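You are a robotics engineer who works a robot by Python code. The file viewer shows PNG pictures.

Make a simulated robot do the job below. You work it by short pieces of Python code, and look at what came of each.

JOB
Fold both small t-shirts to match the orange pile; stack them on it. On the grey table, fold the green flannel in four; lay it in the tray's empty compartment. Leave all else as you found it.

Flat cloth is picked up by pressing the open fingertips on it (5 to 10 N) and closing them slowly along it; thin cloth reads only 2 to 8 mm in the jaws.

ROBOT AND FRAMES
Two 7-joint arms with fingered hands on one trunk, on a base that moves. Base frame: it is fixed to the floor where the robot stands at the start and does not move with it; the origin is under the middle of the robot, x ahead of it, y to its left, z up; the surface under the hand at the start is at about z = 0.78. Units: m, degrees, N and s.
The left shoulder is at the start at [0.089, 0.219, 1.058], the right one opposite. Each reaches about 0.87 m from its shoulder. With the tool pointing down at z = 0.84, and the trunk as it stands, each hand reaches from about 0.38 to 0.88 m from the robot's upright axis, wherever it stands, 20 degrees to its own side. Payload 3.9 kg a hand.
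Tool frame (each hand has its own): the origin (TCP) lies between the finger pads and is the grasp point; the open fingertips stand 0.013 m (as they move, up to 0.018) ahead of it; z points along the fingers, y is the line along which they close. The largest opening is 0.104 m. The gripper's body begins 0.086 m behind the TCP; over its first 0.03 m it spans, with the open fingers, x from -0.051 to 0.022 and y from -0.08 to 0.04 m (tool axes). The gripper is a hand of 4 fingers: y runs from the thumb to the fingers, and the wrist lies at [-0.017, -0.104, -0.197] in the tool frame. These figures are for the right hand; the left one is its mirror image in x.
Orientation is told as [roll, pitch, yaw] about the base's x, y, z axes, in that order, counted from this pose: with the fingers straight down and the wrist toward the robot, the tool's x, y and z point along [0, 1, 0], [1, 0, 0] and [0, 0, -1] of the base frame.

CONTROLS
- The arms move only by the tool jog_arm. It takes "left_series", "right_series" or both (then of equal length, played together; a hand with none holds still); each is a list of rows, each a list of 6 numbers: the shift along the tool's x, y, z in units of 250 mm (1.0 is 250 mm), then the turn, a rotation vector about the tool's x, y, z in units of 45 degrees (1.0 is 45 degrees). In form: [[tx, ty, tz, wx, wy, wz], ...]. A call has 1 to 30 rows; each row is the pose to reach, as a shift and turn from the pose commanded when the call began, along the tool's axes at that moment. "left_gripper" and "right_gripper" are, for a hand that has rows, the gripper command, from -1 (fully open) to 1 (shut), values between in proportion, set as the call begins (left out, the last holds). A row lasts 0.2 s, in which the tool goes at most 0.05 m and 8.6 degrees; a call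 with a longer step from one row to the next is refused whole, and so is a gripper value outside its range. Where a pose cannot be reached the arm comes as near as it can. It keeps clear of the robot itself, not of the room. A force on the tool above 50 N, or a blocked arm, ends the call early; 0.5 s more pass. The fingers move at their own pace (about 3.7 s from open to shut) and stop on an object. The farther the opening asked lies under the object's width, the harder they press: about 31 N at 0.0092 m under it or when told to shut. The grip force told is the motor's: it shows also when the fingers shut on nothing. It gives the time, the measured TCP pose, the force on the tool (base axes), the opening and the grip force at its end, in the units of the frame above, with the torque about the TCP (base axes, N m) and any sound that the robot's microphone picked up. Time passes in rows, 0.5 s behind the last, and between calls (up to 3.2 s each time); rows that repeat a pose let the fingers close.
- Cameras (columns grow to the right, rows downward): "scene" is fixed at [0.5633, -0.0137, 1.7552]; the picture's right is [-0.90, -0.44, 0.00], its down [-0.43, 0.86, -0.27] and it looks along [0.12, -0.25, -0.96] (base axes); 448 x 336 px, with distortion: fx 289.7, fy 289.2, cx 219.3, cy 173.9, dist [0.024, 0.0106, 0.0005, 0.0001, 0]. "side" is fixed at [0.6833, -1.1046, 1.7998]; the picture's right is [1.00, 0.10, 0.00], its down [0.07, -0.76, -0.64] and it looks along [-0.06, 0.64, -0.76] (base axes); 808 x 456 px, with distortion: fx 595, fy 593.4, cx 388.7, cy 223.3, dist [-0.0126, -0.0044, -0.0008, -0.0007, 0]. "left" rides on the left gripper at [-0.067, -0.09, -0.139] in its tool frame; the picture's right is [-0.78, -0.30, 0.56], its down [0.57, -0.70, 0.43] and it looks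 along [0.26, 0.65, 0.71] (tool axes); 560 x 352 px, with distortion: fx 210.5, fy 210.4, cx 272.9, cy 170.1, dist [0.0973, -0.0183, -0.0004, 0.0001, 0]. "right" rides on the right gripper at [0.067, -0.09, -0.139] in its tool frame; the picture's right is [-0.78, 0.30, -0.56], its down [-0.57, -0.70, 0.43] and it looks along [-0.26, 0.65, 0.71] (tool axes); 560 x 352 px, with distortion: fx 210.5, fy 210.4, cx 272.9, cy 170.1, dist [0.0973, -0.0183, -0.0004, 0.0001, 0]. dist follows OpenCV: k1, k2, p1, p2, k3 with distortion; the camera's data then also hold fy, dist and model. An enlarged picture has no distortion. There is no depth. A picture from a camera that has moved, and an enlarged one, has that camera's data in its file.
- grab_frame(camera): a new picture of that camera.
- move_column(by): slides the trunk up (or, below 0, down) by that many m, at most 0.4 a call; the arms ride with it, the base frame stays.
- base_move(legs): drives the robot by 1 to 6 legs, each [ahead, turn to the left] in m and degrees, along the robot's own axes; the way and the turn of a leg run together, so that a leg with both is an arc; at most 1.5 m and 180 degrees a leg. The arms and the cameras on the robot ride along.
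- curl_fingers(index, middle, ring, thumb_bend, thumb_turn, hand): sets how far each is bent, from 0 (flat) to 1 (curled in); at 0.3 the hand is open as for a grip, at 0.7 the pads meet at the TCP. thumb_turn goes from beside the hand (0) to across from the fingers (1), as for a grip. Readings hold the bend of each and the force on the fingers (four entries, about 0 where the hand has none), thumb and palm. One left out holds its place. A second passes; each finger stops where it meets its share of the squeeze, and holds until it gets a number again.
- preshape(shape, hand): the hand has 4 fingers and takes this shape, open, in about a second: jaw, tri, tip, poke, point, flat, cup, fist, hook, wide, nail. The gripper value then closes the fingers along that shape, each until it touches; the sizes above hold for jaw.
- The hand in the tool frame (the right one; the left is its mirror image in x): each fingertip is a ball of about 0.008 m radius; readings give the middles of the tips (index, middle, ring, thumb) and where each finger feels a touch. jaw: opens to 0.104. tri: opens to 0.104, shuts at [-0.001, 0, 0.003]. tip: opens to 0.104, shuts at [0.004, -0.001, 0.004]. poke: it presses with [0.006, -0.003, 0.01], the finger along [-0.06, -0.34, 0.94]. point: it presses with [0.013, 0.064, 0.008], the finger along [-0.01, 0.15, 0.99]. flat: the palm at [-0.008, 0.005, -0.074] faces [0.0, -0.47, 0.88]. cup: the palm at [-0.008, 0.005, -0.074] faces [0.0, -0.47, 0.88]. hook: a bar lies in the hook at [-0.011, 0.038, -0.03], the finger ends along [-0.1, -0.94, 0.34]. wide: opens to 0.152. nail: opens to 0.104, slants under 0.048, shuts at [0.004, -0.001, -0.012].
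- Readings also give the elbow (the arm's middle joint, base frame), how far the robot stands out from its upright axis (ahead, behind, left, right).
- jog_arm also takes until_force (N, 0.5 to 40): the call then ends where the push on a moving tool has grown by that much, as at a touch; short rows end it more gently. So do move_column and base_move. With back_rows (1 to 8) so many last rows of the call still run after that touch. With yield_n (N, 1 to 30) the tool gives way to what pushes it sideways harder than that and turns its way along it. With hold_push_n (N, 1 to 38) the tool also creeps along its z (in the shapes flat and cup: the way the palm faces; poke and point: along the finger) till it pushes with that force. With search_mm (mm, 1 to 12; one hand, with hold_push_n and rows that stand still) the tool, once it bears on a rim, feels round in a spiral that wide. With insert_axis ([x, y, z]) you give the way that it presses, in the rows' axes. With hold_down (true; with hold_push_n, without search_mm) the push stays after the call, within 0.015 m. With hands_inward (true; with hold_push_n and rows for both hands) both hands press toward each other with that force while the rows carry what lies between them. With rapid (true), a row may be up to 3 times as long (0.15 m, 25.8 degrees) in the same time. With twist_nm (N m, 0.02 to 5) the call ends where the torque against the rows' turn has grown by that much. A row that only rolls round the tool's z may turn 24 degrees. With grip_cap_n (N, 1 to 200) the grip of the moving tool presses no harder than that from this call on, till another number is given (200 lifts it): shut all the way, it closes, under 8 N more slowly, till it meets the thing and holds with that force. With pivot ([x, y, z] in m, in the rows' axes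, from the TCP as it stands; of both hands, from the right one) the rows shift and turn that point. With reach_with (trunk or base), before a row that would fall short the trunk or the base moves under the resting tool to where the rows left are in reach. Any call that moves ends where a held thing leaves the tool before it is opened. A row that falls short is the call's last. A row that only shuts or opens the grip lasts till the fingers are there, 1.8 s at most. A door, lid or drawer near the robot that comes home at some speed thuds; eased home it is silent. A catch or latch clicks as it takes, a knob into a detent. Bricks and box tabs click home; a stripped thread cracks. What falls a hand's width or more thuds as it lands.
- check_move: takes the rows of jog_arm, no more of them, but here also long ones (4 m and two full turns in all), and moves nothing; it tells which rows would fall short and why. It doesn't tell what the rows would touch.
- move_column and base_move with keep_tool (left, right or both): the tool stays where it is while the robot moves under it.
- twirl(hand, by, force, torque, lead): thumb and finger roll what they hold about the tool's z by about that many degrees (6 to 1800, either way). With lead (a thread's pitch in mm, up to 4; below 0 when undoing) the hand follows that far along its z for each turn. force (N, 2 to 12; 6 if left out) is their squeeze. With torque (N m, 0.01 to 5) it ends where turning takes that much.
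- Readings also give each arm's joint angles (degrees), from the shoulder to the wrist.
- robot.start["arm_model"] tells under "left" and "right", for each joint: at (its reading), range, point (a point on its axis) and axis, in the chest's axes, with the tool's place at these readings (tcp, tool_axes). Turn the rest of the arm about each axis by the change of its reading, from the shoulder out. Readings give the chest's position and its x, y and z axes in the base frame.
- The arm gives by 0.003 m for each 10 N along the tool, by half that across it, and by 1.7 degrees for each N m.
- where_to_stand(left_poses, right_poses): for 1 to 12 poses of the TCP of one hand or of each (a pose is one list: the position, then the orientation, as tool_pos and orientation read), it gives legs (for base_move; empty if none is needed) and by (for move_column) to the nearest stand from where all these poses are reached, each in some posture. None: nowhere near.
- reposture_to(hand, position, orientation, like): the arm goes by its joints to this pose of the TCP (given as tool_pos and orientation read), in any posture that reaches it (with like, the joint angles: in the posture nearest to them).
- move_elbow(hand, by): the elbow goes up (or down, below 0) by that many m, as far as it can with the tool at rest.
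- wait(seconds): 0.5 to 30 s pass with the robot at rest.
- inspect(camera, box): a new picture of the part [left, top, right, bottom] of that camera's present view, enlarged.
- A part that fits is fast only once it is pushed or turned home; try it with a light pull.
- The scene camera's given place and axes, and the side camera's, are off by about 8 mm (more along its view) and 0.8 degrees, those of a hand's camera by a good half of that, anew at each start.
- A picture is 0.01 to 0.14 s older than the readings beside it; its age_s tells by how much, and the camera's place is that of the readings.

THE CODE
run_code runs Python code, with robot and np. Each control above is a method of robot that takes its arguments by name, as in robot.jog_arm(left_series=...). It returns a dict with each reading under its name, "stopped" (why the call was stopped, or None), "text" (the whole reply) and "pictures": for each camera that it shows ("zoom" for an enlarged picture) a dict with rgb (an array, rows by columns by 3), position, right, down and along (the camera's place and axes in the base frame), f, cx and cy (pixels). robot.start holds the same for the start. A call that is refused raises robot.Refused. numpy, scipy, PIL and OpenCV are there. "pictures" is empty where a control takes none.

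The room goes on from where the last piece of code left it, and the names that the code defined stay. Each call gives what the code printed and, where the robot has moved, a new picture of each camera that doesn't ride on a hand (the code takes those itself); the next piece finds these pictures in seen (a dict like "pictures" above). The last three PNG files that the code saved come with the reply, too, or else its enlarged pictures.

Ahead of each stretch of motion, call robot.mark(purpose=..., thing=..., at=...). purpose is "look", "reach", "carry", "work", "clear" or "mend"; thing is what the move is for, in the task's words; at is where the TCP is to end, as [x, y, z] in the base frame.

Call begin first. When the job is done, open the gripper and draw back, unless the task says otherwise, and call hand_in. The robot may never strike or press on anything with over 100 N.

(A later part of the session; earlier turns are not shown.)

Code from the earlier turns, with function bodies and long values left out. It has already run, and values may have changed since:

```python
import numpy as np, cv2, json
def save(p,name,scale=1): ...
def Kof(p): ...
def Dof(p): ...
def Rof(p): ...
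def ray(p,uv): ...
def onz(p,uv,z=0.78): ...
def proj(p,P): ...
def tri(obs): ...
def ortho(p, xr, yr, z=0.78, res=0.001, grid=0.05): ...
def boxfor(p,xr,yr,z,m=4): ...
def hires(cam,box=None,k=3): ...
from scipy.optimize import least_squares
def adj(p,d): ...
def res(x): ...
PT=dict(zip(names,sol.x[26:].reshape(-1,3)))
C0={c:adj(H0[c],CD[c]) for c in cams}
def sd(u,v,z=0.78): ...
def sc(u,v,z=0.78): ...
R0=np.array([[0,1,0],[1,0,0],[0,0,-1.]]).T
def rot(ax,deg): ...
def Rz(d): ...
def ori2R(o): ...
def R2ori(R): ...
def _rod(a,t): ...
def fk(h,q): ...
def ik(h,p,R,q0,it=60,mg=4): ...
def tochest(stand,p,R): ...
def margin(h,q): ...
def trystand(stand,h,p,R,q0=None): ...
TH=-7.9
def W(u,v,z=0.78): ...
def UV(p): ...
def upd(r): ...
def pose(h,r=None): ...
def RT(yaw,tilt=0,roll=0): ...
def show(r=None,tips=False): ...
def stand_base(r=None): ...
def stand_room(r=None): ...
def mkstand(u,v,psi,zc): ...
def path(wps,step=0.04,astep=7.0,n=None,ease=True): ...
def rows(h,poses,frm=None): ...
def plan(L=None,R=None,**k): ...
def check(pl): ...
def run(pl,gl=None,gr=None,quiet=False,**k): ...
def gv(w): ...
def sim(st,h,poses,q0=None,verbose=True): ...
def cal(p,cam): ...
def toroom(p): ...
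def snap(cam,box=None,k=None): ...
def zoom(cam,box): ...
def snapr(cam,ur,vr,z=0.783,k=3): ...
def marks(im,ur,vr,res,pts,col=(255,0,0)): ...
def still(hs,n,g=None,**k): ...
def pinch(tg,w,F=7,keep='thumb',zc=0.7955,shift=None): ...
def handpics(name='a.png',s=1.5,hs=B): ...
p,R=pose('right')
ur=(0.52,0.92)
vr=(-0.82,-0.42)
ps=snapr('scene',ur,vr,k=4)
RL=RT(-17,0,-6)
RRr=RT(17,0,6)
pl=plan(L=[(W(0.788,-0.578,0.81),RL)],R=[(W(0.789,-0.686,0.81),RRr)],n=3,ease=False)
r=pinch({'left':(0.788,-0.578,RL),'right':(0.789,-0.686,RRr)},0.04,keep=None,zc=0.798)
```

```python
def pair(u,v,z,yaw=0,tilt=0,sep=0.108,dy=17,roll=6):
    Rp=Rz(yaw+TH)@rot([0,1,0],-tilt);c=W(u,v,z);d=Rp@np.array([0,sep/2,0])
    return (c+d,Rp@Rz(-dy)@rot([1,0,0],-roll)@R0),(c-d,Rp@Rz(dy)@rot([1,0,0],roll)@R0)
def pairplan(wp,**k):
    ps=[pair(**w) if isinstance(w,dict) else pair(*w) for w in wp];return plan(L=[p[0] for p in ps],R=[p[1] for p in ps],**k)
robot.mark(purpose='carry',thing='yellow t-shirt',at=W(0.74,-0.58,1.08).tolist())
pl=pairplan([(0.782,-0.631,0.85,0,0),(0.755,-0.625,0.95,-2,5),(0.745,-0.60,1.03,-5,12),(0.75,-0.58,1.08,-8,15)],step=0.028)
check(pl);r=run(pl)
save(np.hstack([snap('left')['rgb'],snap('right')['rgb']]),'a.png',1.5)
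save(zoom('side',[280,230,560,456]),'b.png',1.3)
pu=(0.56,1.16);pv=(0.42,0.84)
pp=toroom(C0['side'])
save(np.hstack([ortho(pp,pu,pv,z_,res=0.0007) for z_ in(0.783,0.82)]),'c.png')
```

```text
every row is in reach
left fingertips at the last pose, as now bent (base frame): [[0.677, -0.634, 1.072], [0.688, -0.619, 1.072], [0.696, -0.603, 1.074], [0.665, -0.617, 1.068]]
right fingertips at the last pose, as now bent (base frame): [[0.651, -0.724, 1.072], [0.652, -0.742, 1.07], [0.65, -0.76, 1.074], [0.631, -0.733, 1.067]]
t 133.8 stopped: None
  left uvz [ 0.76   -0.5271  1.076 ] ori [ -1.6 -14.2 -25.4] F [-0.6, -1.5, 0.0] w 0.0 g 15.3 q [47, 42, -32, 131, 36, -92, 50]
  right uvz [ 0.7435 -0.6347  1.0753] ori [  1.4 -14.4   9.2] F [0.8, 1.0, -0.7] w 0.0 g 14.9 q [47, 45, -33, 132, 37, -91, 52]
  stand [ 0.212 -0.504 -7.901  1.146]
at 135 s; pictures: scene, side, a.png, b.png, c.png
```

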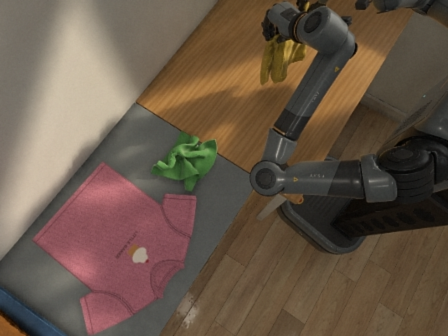

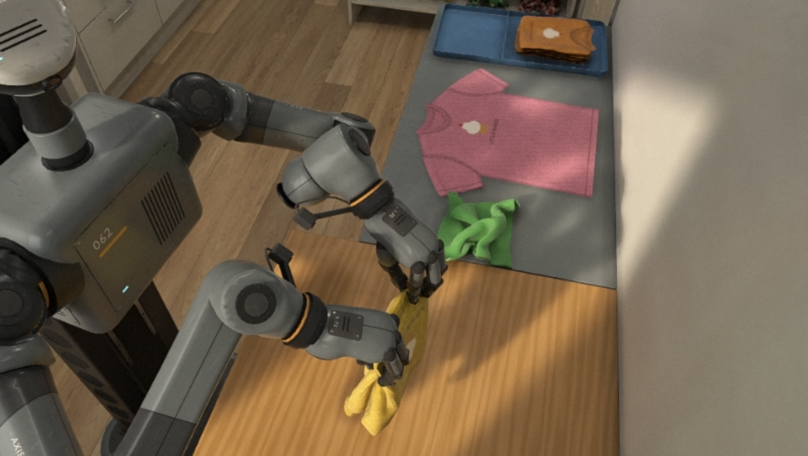

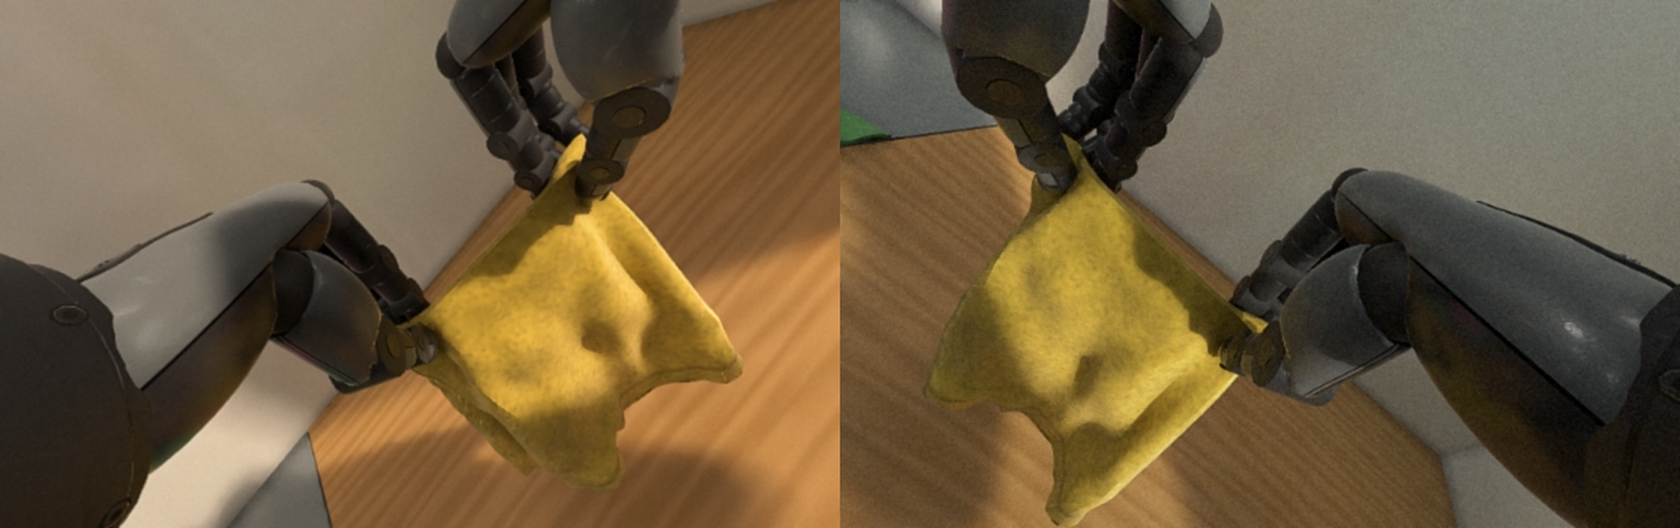

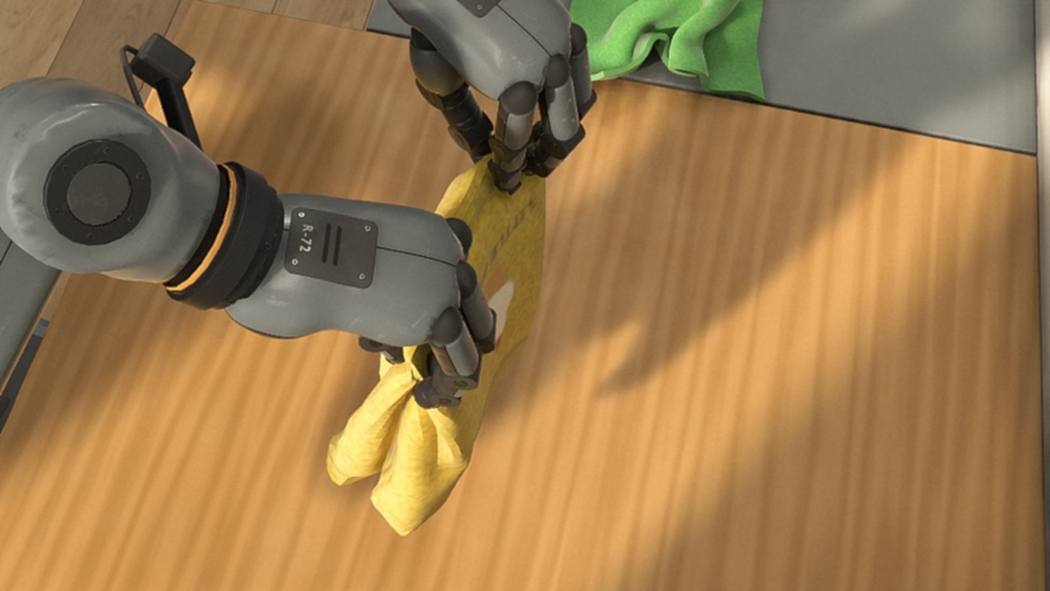

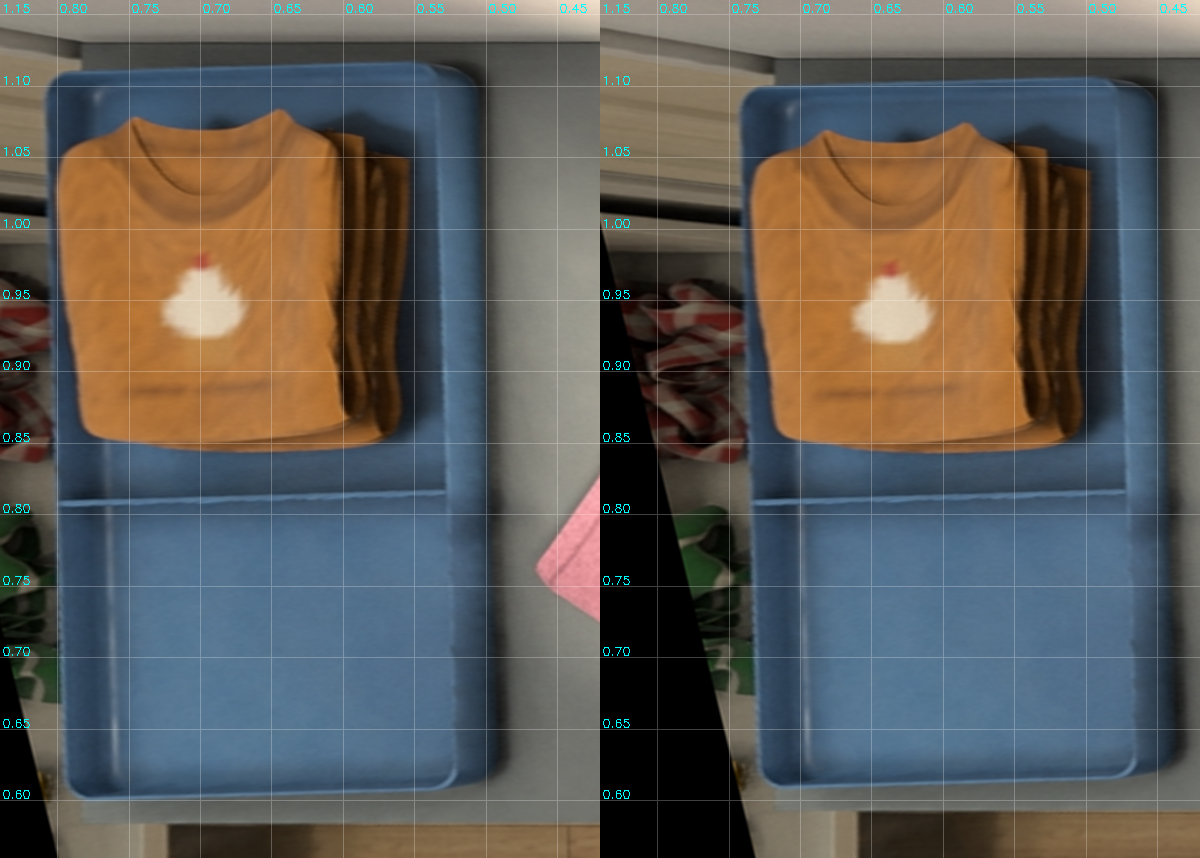

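```python
def simlegs(s,legs,n=20):
    u,v,h=s[:3];out=[(u,v,h)]
    for d,t in legs:
        for i in range(n):
            hm=np.radians(h+t/n/2);u+=d/n*np.cos(hm);v+=d/n*np.sin(hm);h+=t/n;out.append((u,v,h))
    return np.array(out)
LEGS=[(0.472,-0.244),(0.619,-0.18),(0.619,0.763)]
def clear(tr):
    res_=[]
    for L_ in LEGS:
        m=9
        for u,v,h in tr:
            d=Rz(-h)[:2,:2]@(np.array(L_)-[u,v]);q=np.abs(d)-[0.245-0.09,0.23-0.09]
            m=min(m,np.linalg.norm(np.maximum(q,0))+min(max(q),0)-0.09-0.03)
        res_.append(round(m,3))
    return res_
s=stand_room()
def mk(x):return [[0,118],[0.22,0],[x[0],-42],[x[1],-56]]
so=least_squares(lambda x:simlegs(s,mk(x))[-1][:2]-[0.36,0.50],[0.5,0.35]);legs=np.round(mk(so.x),3).tolist();tr=simlegs(s,legs);print(legs,tr[-1],clear(tr))
```

```text
[[0.0, 118.0], [0.22, 0.0], [0.632, -42.0], [0.291, -56.0]] [ 0.35973258  0.50010175 12.09863027] [np.float64(0.039), np.float64(0.192), np.float64(0.046)]
at 135 s; pictures: none, as the robot has not moved
```

```python
robot.mark(purpose='carry',thing='yellow t-shirt',at=W(0.89,0.61,1.08).tolist())
r=upd(robot.base_move(legs=legs));show(r)
save(np.hstack([snap('left')['rgb'],snap('right')['rgb']]),'a.png',1.5)
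save(zoom('side',[400,0,640,135]),'b.png',1.3)
```

```text
t 147.6 stopped: None
  left uvz [0.8745 0.651  1.0754] ori [ -1.6 -14.1  -4. ] F [-0.3, -1.6, 0.1] w 0.0 g 14.7 q [46, 42, -32, 131, 36, -92, 50]
  right uvz [0.8984 0.5452 1.0748] ori [  1.5 -14.3  31.1] F [0.2, 1.2, -0.6] w 0.0 g 15.1 q [47, 45, -33, 132, 37, -90, 52]
  stand [ 0.357  0.47  13.714  1.146]
at 148 s; pictures: scene, side, a.png, b.png
```

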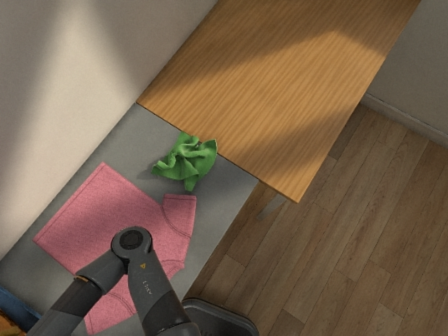

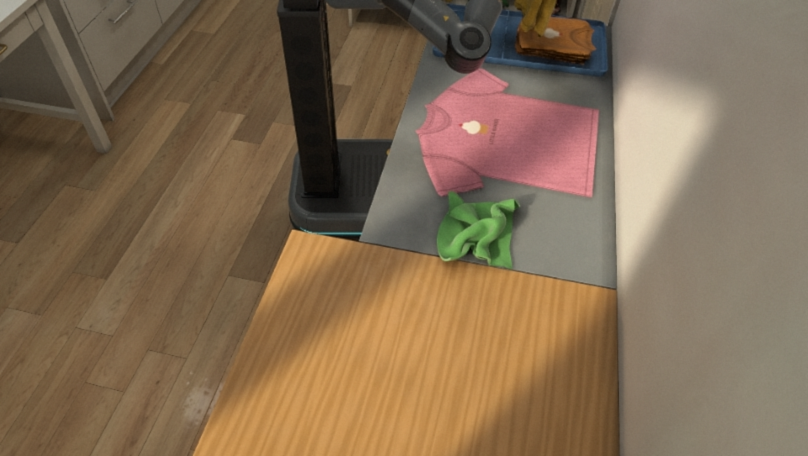

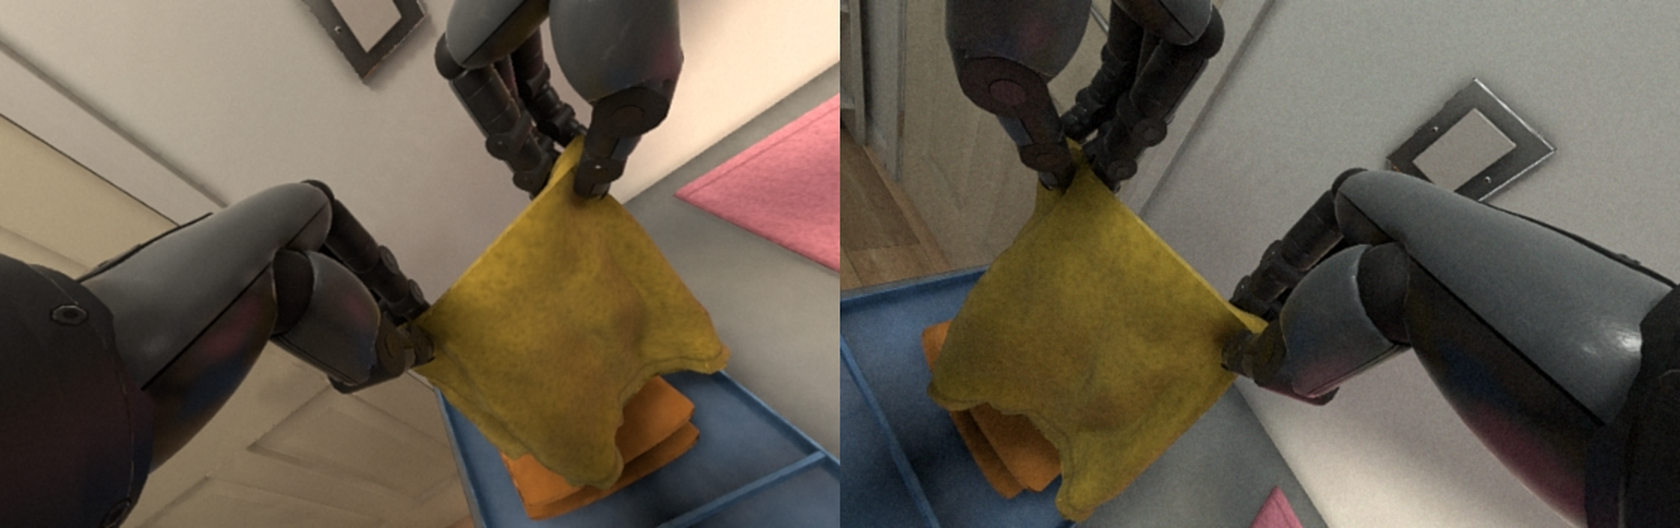

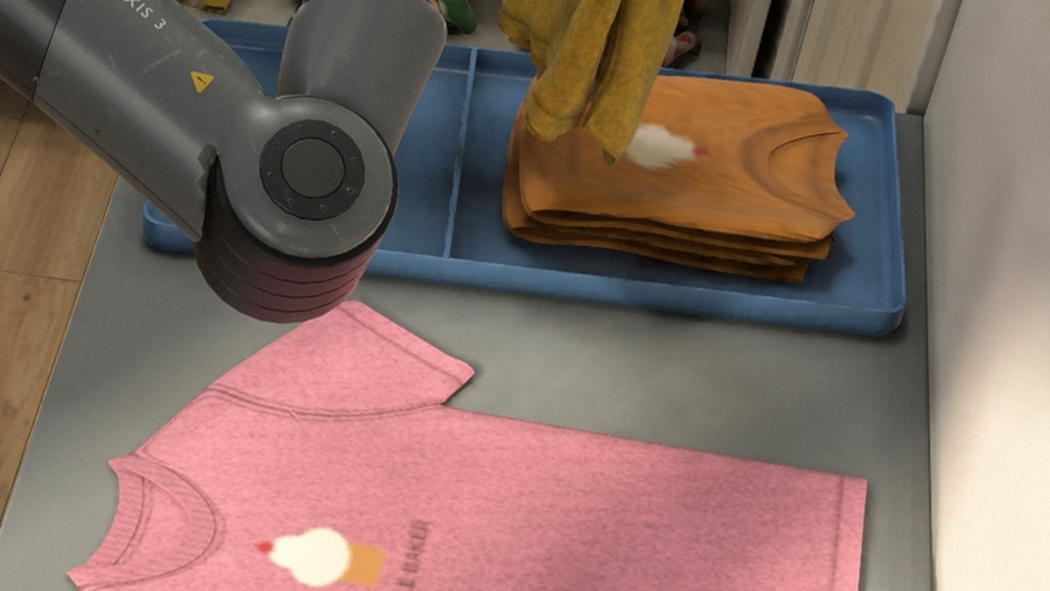

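```python
hl=snap('left',k=2.5);hr=snap('right',k=2.5);zs=zoom('side',[480,0,620,79])
save(hl,'a.png');save(hr,'b.png');save(zs,'c.png',1.5)
```

```text
at 150 s; pictures: a.png, b.png, c.png
```

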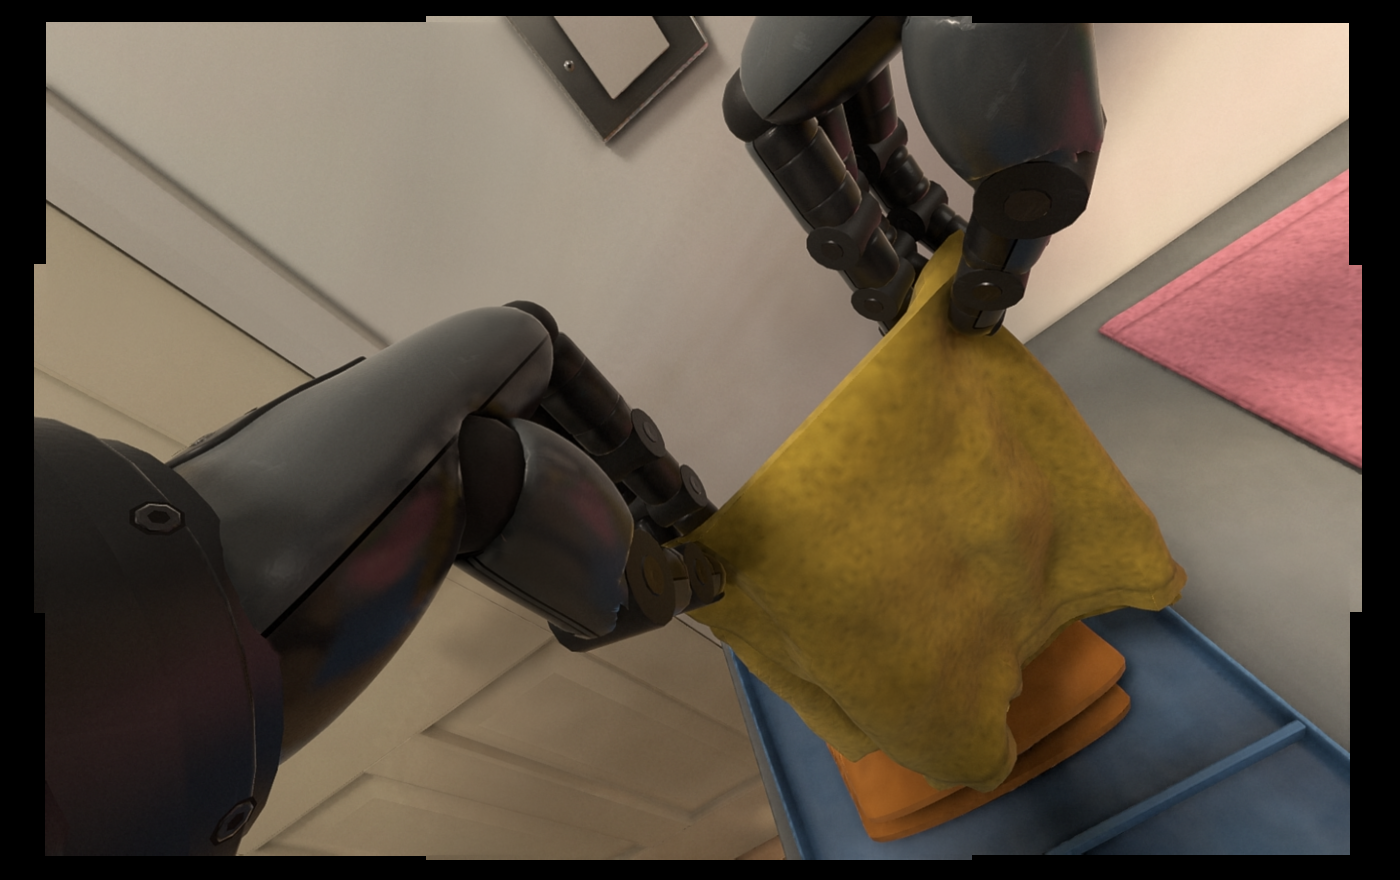

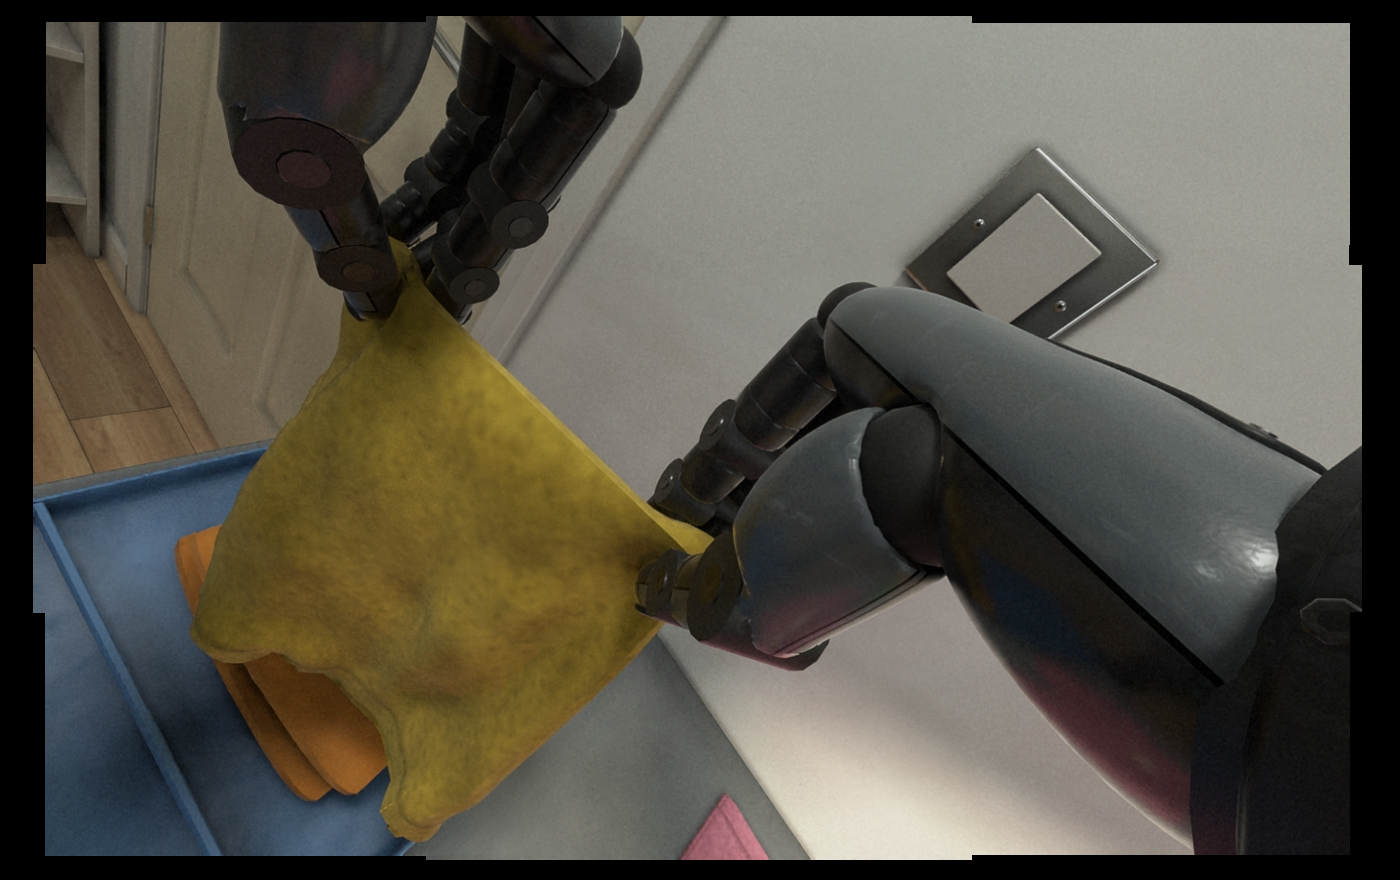

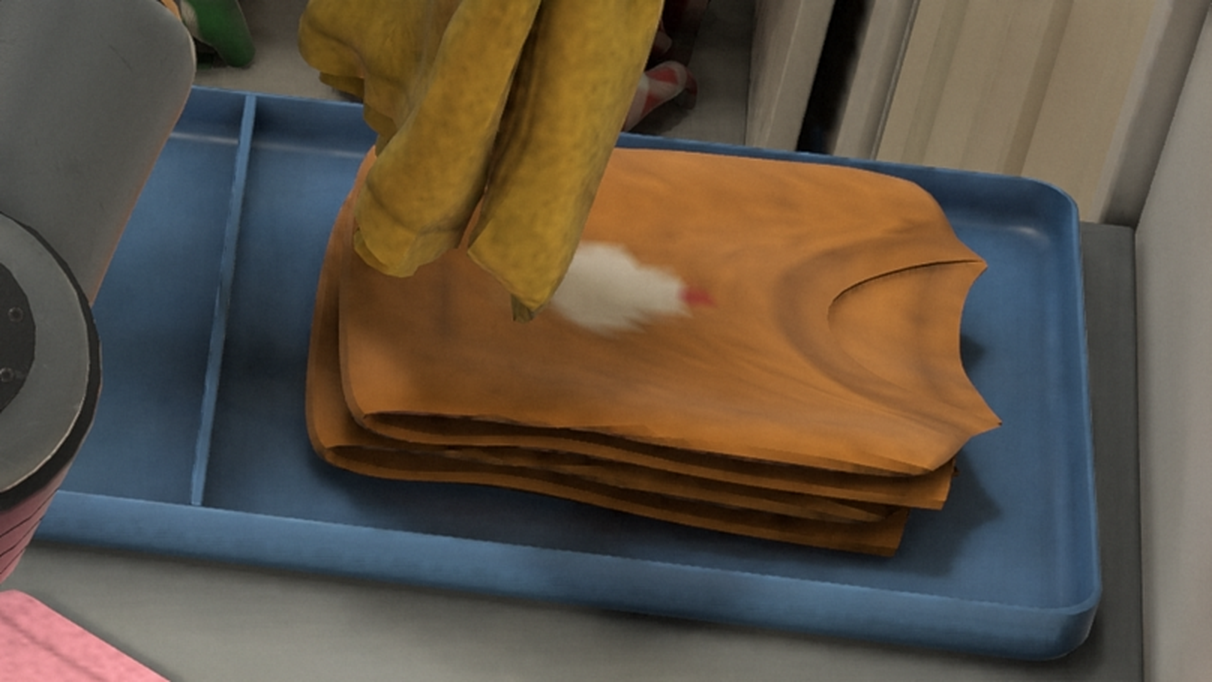

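```python
def T(*o):
    X,e=tri(list(o));return np.round(X,3),np.round(e,4)
S=lambda u,v:(zs,(u/1.5,v/1.5))
print('pile top near-right',T((hl,(1124,664)),(hr,(349,794)),S(362,417)))
print('pile low near-right',T((hl,(1130,704)),(hr,(314,799)),S(326,452)))
print('pile low near-left',T((hl,(877,840)),(hr,(177,543))))
print('divider right',T((hl,(1302,724)),S(197,503)),'divider left',T((hr,(38,505)),S(250,94)))
print('switch corner',T((hl,(605,140)),(hr,(905,268))),'screw',T((hl,(569,65)),(hr,(980,223))))
print('hem corner R',T((hl,(1165,605)),(hr,(412,838)),S(398,272)),'hem corner L',T((hl,(990,790)),(hr,(200,645)),S(310,65)))
print('pink corner',T((hl,(1099,331)),(hr,(727,793))),np.round(UV(PT['pHL']),3))
for nm,px in dict(cR=(1001,424),cL=(988,263),cherry=(695,298),shR=(930,472),shL=(915,180),nearR=(362,417),farside=(700,152)).items(): print(nm,[np.round(onz(zs,(px[0]/1.5,px[1]/1.5),z_),3) for z_ in(0.815,0.825)])
```

```text
pile top near-right (array([0.863, 0.545, 0.814]), array([0.0027, 0.0051, 0.0028]))
pile low near-right (array([0.853, 0.555, 0.793]), array([0.0019, 0.0042, 0.0031]))
pile low near-left (array([0.836, 0.704, 0.844]), array([0.0026, 0.0026]))
divider right (array([0.816, 0.502, 0.801]), array([0.0004, 0.0004])) divider left (array([0.804, 0.771, 0.798]), array([0.0041, 0.0041]))
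switch corner (array([1.095, 0.593, 1.155]), array([0.0003, 0.0003])) screw (array([1.097, 0.585, 1.194]), array([0.0006, 0.0006]))
hem corner R (array([0.859, 0.518, 0.882]), array([0.0042, 0.0071, 0.0086])) hem corner L (array([0.823, 0.634, 0.888]), array([0.0014, 0.0057, 0.0043]))
pink corner (array([1.061, 0.377, 0.818]), array([0.0006, 0.0006])) [1.093 0.354 0.782]
cR [array([1.076, 0.591, 0.815]), array([1.074, 0.575, 0.825])]
cL [array([1.071, 0.691, 0.815]), array([1.069, 0.674, 0.825])]
cherry [array([0.972, 0.644, 0.815]), array([0.971, 0.627, 0.825])]
shR [array([1.053, 0.557, 0.815]), array([1.051, 0.541, 0.825])]
shL [array([1.045, 0.74 , 0.815]), array([1.043, 0.722, 0.825])]
nearR [array([0.866, 0.544, 0.815]), array([0.865, 0.528, 0.825])]
farside [array([0.97 , 0.741, 0.815]), array([0.968, 0.723, 0.825])]
at 150 s; pictures: none, as the robot has not moved
```

```python
robot.mark(purpose='carry',thing='yellow t-shirt',at=W(0.875,0.643,0.845).tolist())
pl=pairplan([(0.98,0.63,1.07,6,26),(1.06,0.645,1.035,1,36)],step=0.022)
check(pl);r=run(pl)
save(np.hstack([snap('left')['rgb'],snap('right')['rgb']]),'a.png',1.5)
zs=zoom('side',[480,0,640,90]);save(zs,'b.png',1.5)
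```

```text
every row is in reach
left fingertips at the last pose, as now bent (base frame): [[1.144, 0.539, 1.032], [1.154, 0.554, 1.033], [1.157, 0.572, 1.037], [1.134, 0.553, 1.022]]
right fingertips at the last pose, as now bent (base frame): [[1.135, 0.446, 1.032], [1.14, 0.429, 1.033], [1.139, 0.411, 1.038], [1.12, 0.434, 1.022]]
t 152.4 stopped: None
  left uvz [1.0592 0.6981 1.0351] ori [  5.9 -34.1 -19.7] F [-0.6, -1.0, 0.4] w 0.0 g 14.8 q [46, 36, -35, 97, 30, -44, 24]
  right uvz [1.061  0.5913 1.0343] ori [ -6.2 -34.1  21.8] F [1.0, 0.7, -0.6] w 0.0 g 15.6 q [52, 36, -49, 100, 1, -67, 61]
  stand [ 0.358  0.47  13.708  1.145]
at 153 s; pictures: scene, side, a.png, b.png
```

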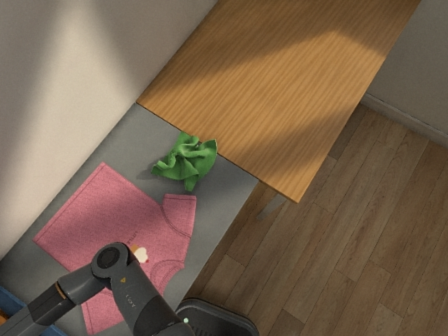

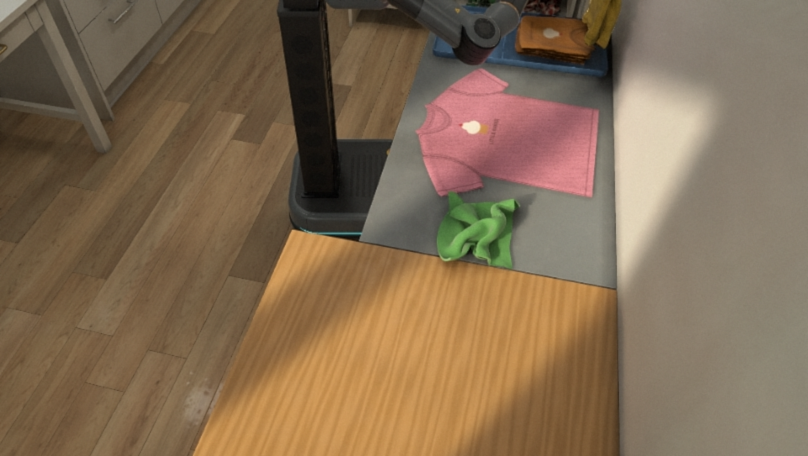

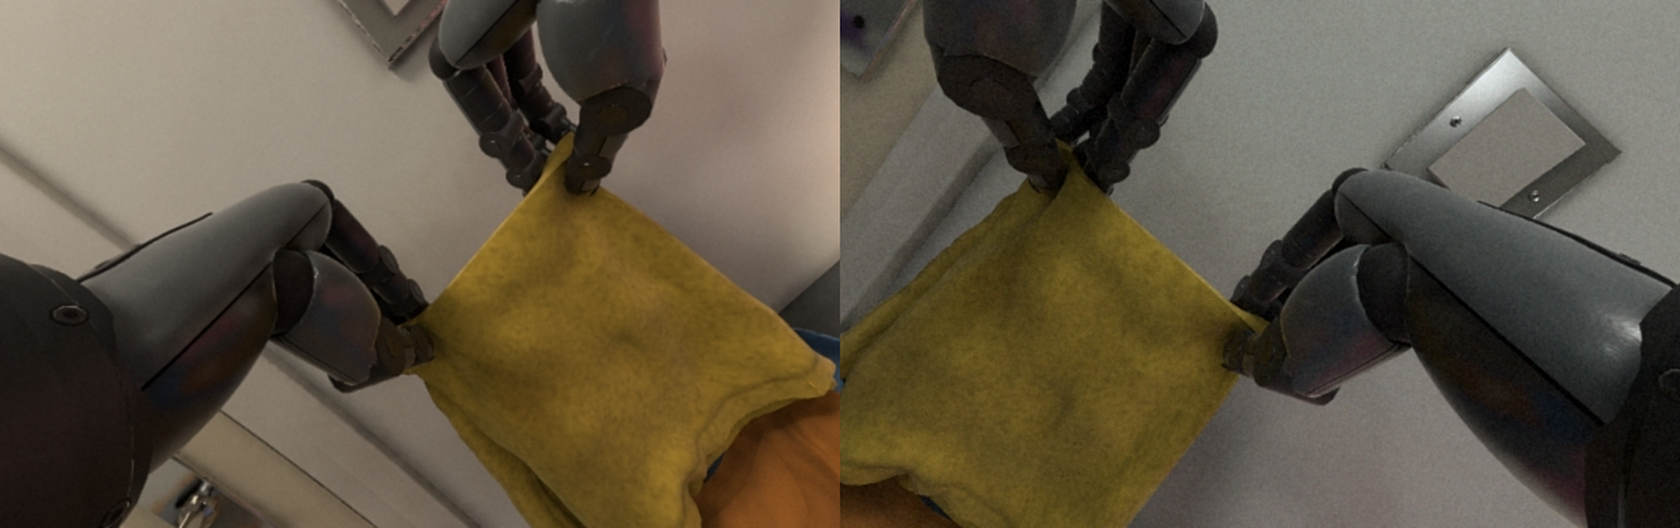

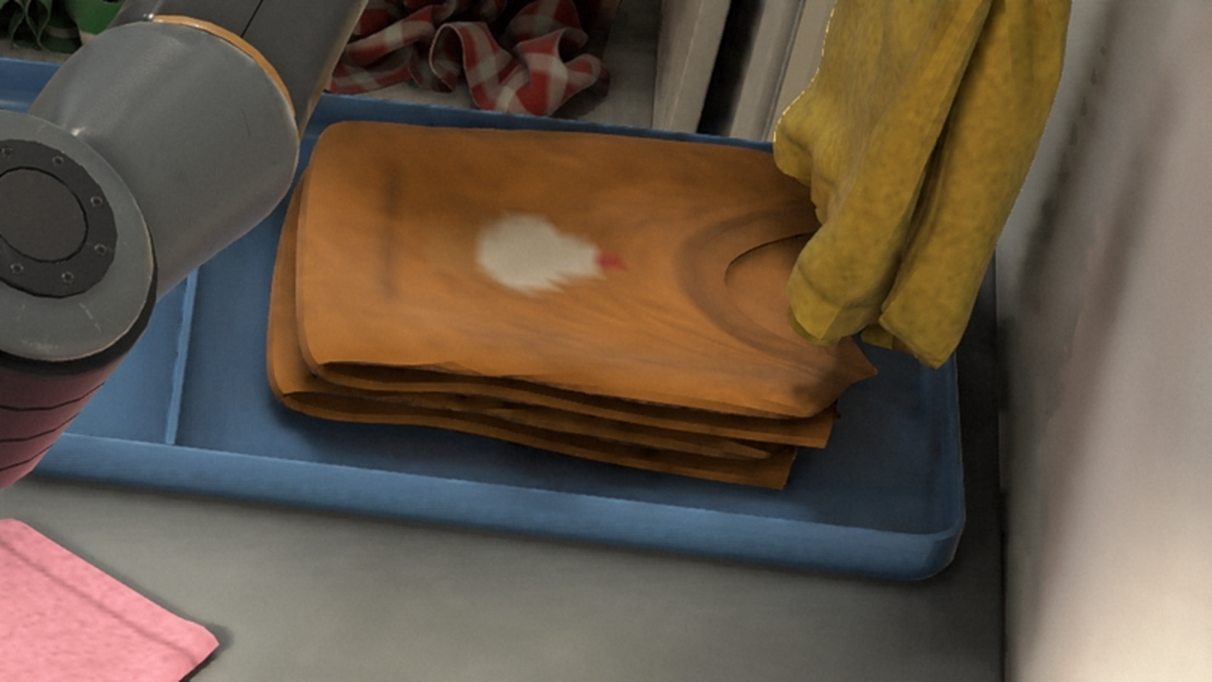

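```python
pl=pairplan([(1.058,0.645,1.007,1,36),(1.005,0.645,0.985,1,36),(0.945,0.644,0.945,1,36),(0.897,0.643,0.895,1,36),(0.872,0.643,0.853,1,36)],step=0.018)
check(pl);r=run(pl)
save(np.hstack([snap('left')['rgb'],snap('right')['rgb']]),'a.png',1.5)
zs=zoom('side',[480,0,640,90]);save(zs,'b.png',1.5)
save(ortho(zs,(0.78,1.14),(0.46,0.82),0.835,res=0.0005),'c.png')
```

```text
every row is in reach
left fingertips at the last pose, as now bent (base frame): [[0.958, 0.564, 0.849], [0.968, 0.579, 0.85], [0.971, 0.597, 0.854], [0.949, 0.578, 0.84]]
right fingertips at the last pose, as now bent (base frame): [[0.949, 0.471, 0.851], [0.954, 0.453, 0.851], [0.952, 0.435, 0.856], [0.935, 0.458, 0.841]]
t 160.6 stopped: None
  left uvz [0.8711 0.6976 0.8528] ori [  6.  -34.3 -19.4] F [0.2, -0.7, 2.4] w 0.0 g 15.1 q [0, 38, -33, 122, 1, -30, 27]
  right uvz [0.8738 0.5893 0.8542] ori [ -5.8 -34.3  21.5] F [0.8, 0.4, 1.3] w 0.0 g 14.6 q [27, 34, -69, 114, -34, -74, 80]
  stand [ 0.357  0.47  13.708  1.146]
at 161 s; pictures: scene, side, a.png, b.png, c.png
```

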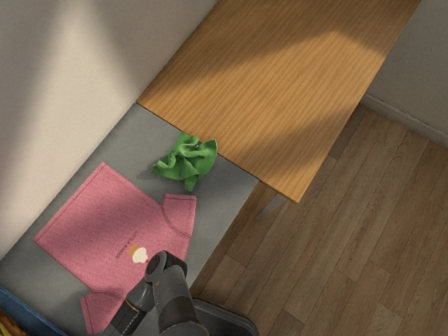

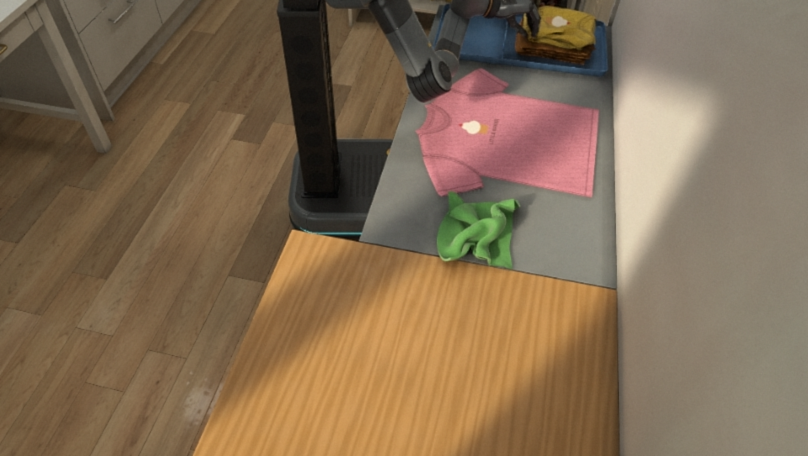

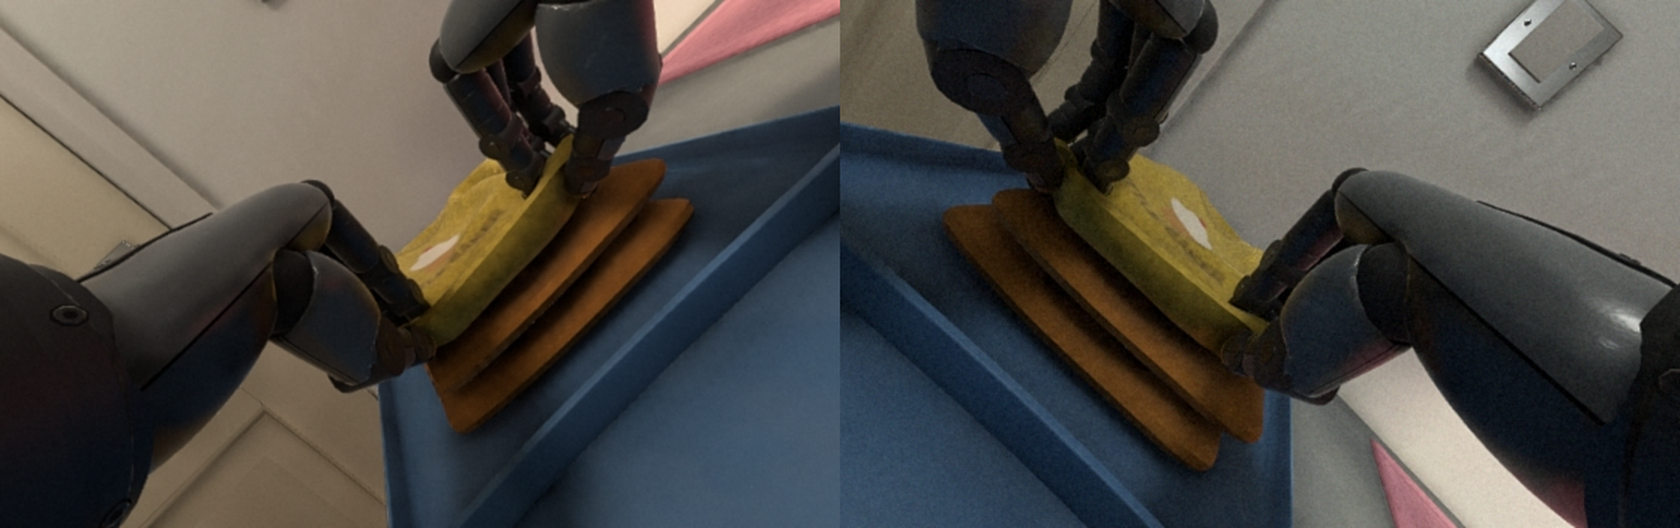

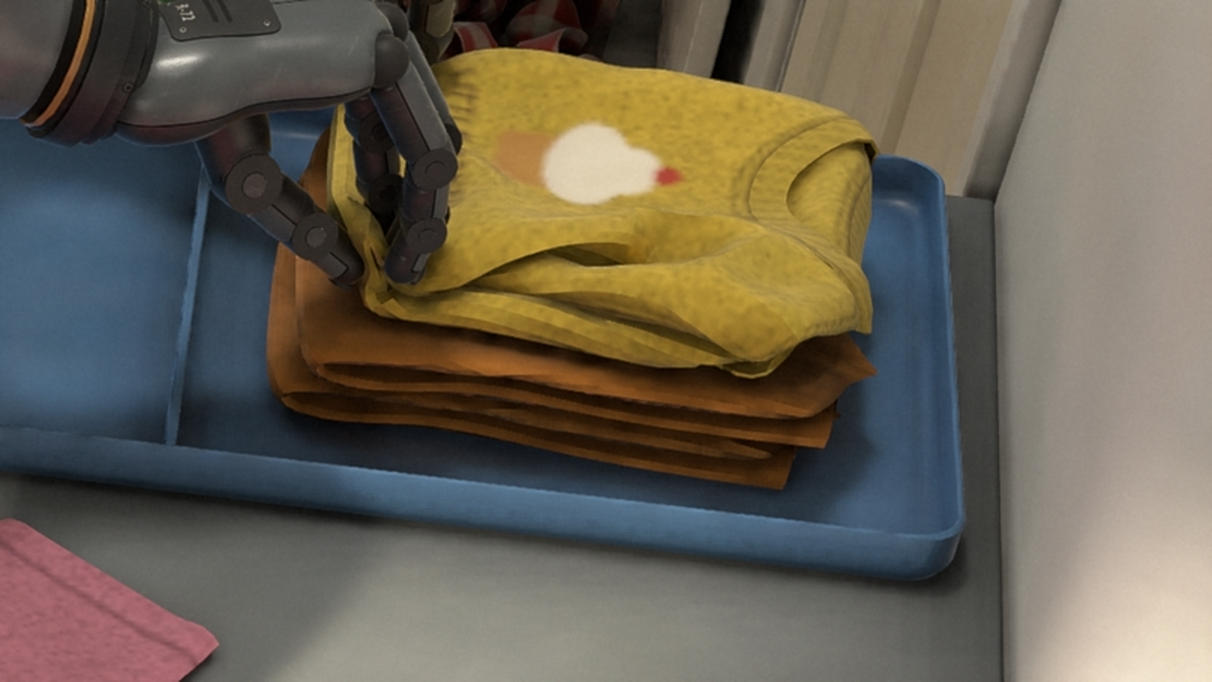

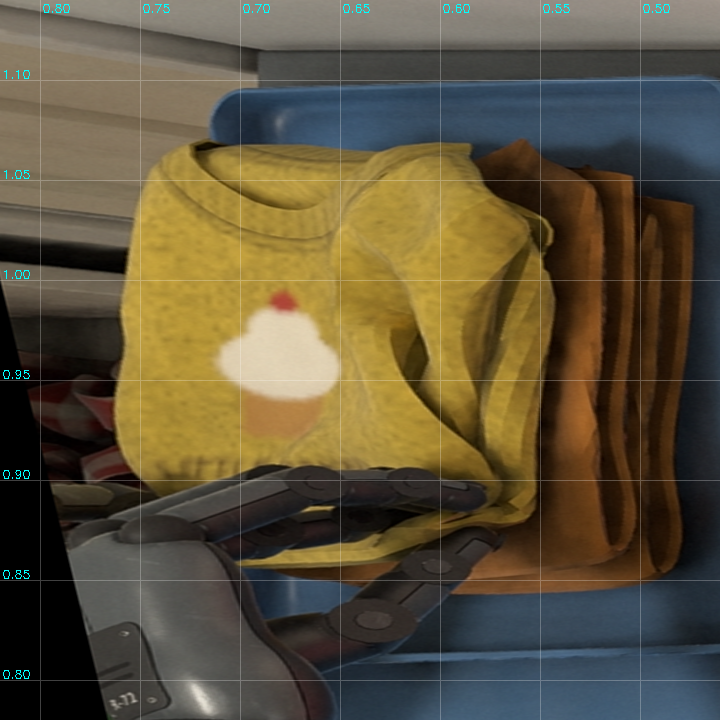

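```python
robot.mark(purpose='clear',thing='yellow t-shirt',at=W(0.80,0.643,0.95).tolist())
pl=pairplan([(0.866,0.643,0.862,1,33)],n=4,ease=False);r=run(pl,gl=gv(0.028),gr=gv(0.028))
pl=pairplan([(0.848,0.643,0.859,1,22),(0.822,0.643,0.856,1,14),(0.805,0.643,0.88,1,10),dict(u=0.815,v=0.63,z=0.95,yaw=1,tilt=5,sep=0.2)],step=0.02)
check(pl);r=run(pl)
hl=snap('left',k=2);hr=snap('right',k=2)
save(np.hstack([hl['rgb'],hr['rgb']]),'a.png',0.8)
zs=zoom('side',[480,0,640,90]);save(zs,'b.png',1.5)
```

```text
t 162.7 stopped: None
  left uvz [0.8658 0.6969 0.8614] ori [  4.9 -31.6 -19.2] F [-0.3, 0.8, 0.4] w 0.029 g 0.0 q [2, 41, -33, 124, 5, -35, 28]
  right uvz [0.8664 0.5887 0.8615] ori [ -4.9 -31.6  21.4] F [0.8, -1.1, -0.1] w 0.0297 g 0.1 q [27, 35, -68, 117, -30, -76, 78]
  stand [ 0.357  0.47  13.708  1.146]
every row is in reach
left fingertips at the last pose, as now bent (base frame): [[0.922, 0.593, 0.949], [0.931, 0.611, 0.947], [0.939, 0.63, 0.949], [0.885, 0.62, 0.945]]
right fingertips at the last pose, as now bent (base frame): [[0.903, 0.426, 0.948], [0.906, 0.406, 0.947], [0.909, 0.386, 0.949], [0.86, 0.409, 0.945]]
t 166.1 stopped: None
  left uvz [0.8127 0.7295 0.9503] ori [ -4.5  -4.9 -16.2] F [-0.3, 0.0, 0.2] w 0.029 g 0.0 q [20, 60, -21, 136, 54, -70, 31]
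  right uvz [0.817  0.5301 0.9499] ori [ 4.6 -4.6 18.1] F [0.4, -0.5, -0.1] w 0.0297 g 0.0 q [27, 33, -43, 140, 13, -102, 60]
  stand [ 0.357  0.47  13.708  1.146]
at 166 s; pictures: scene, side, a.png, b.png
```

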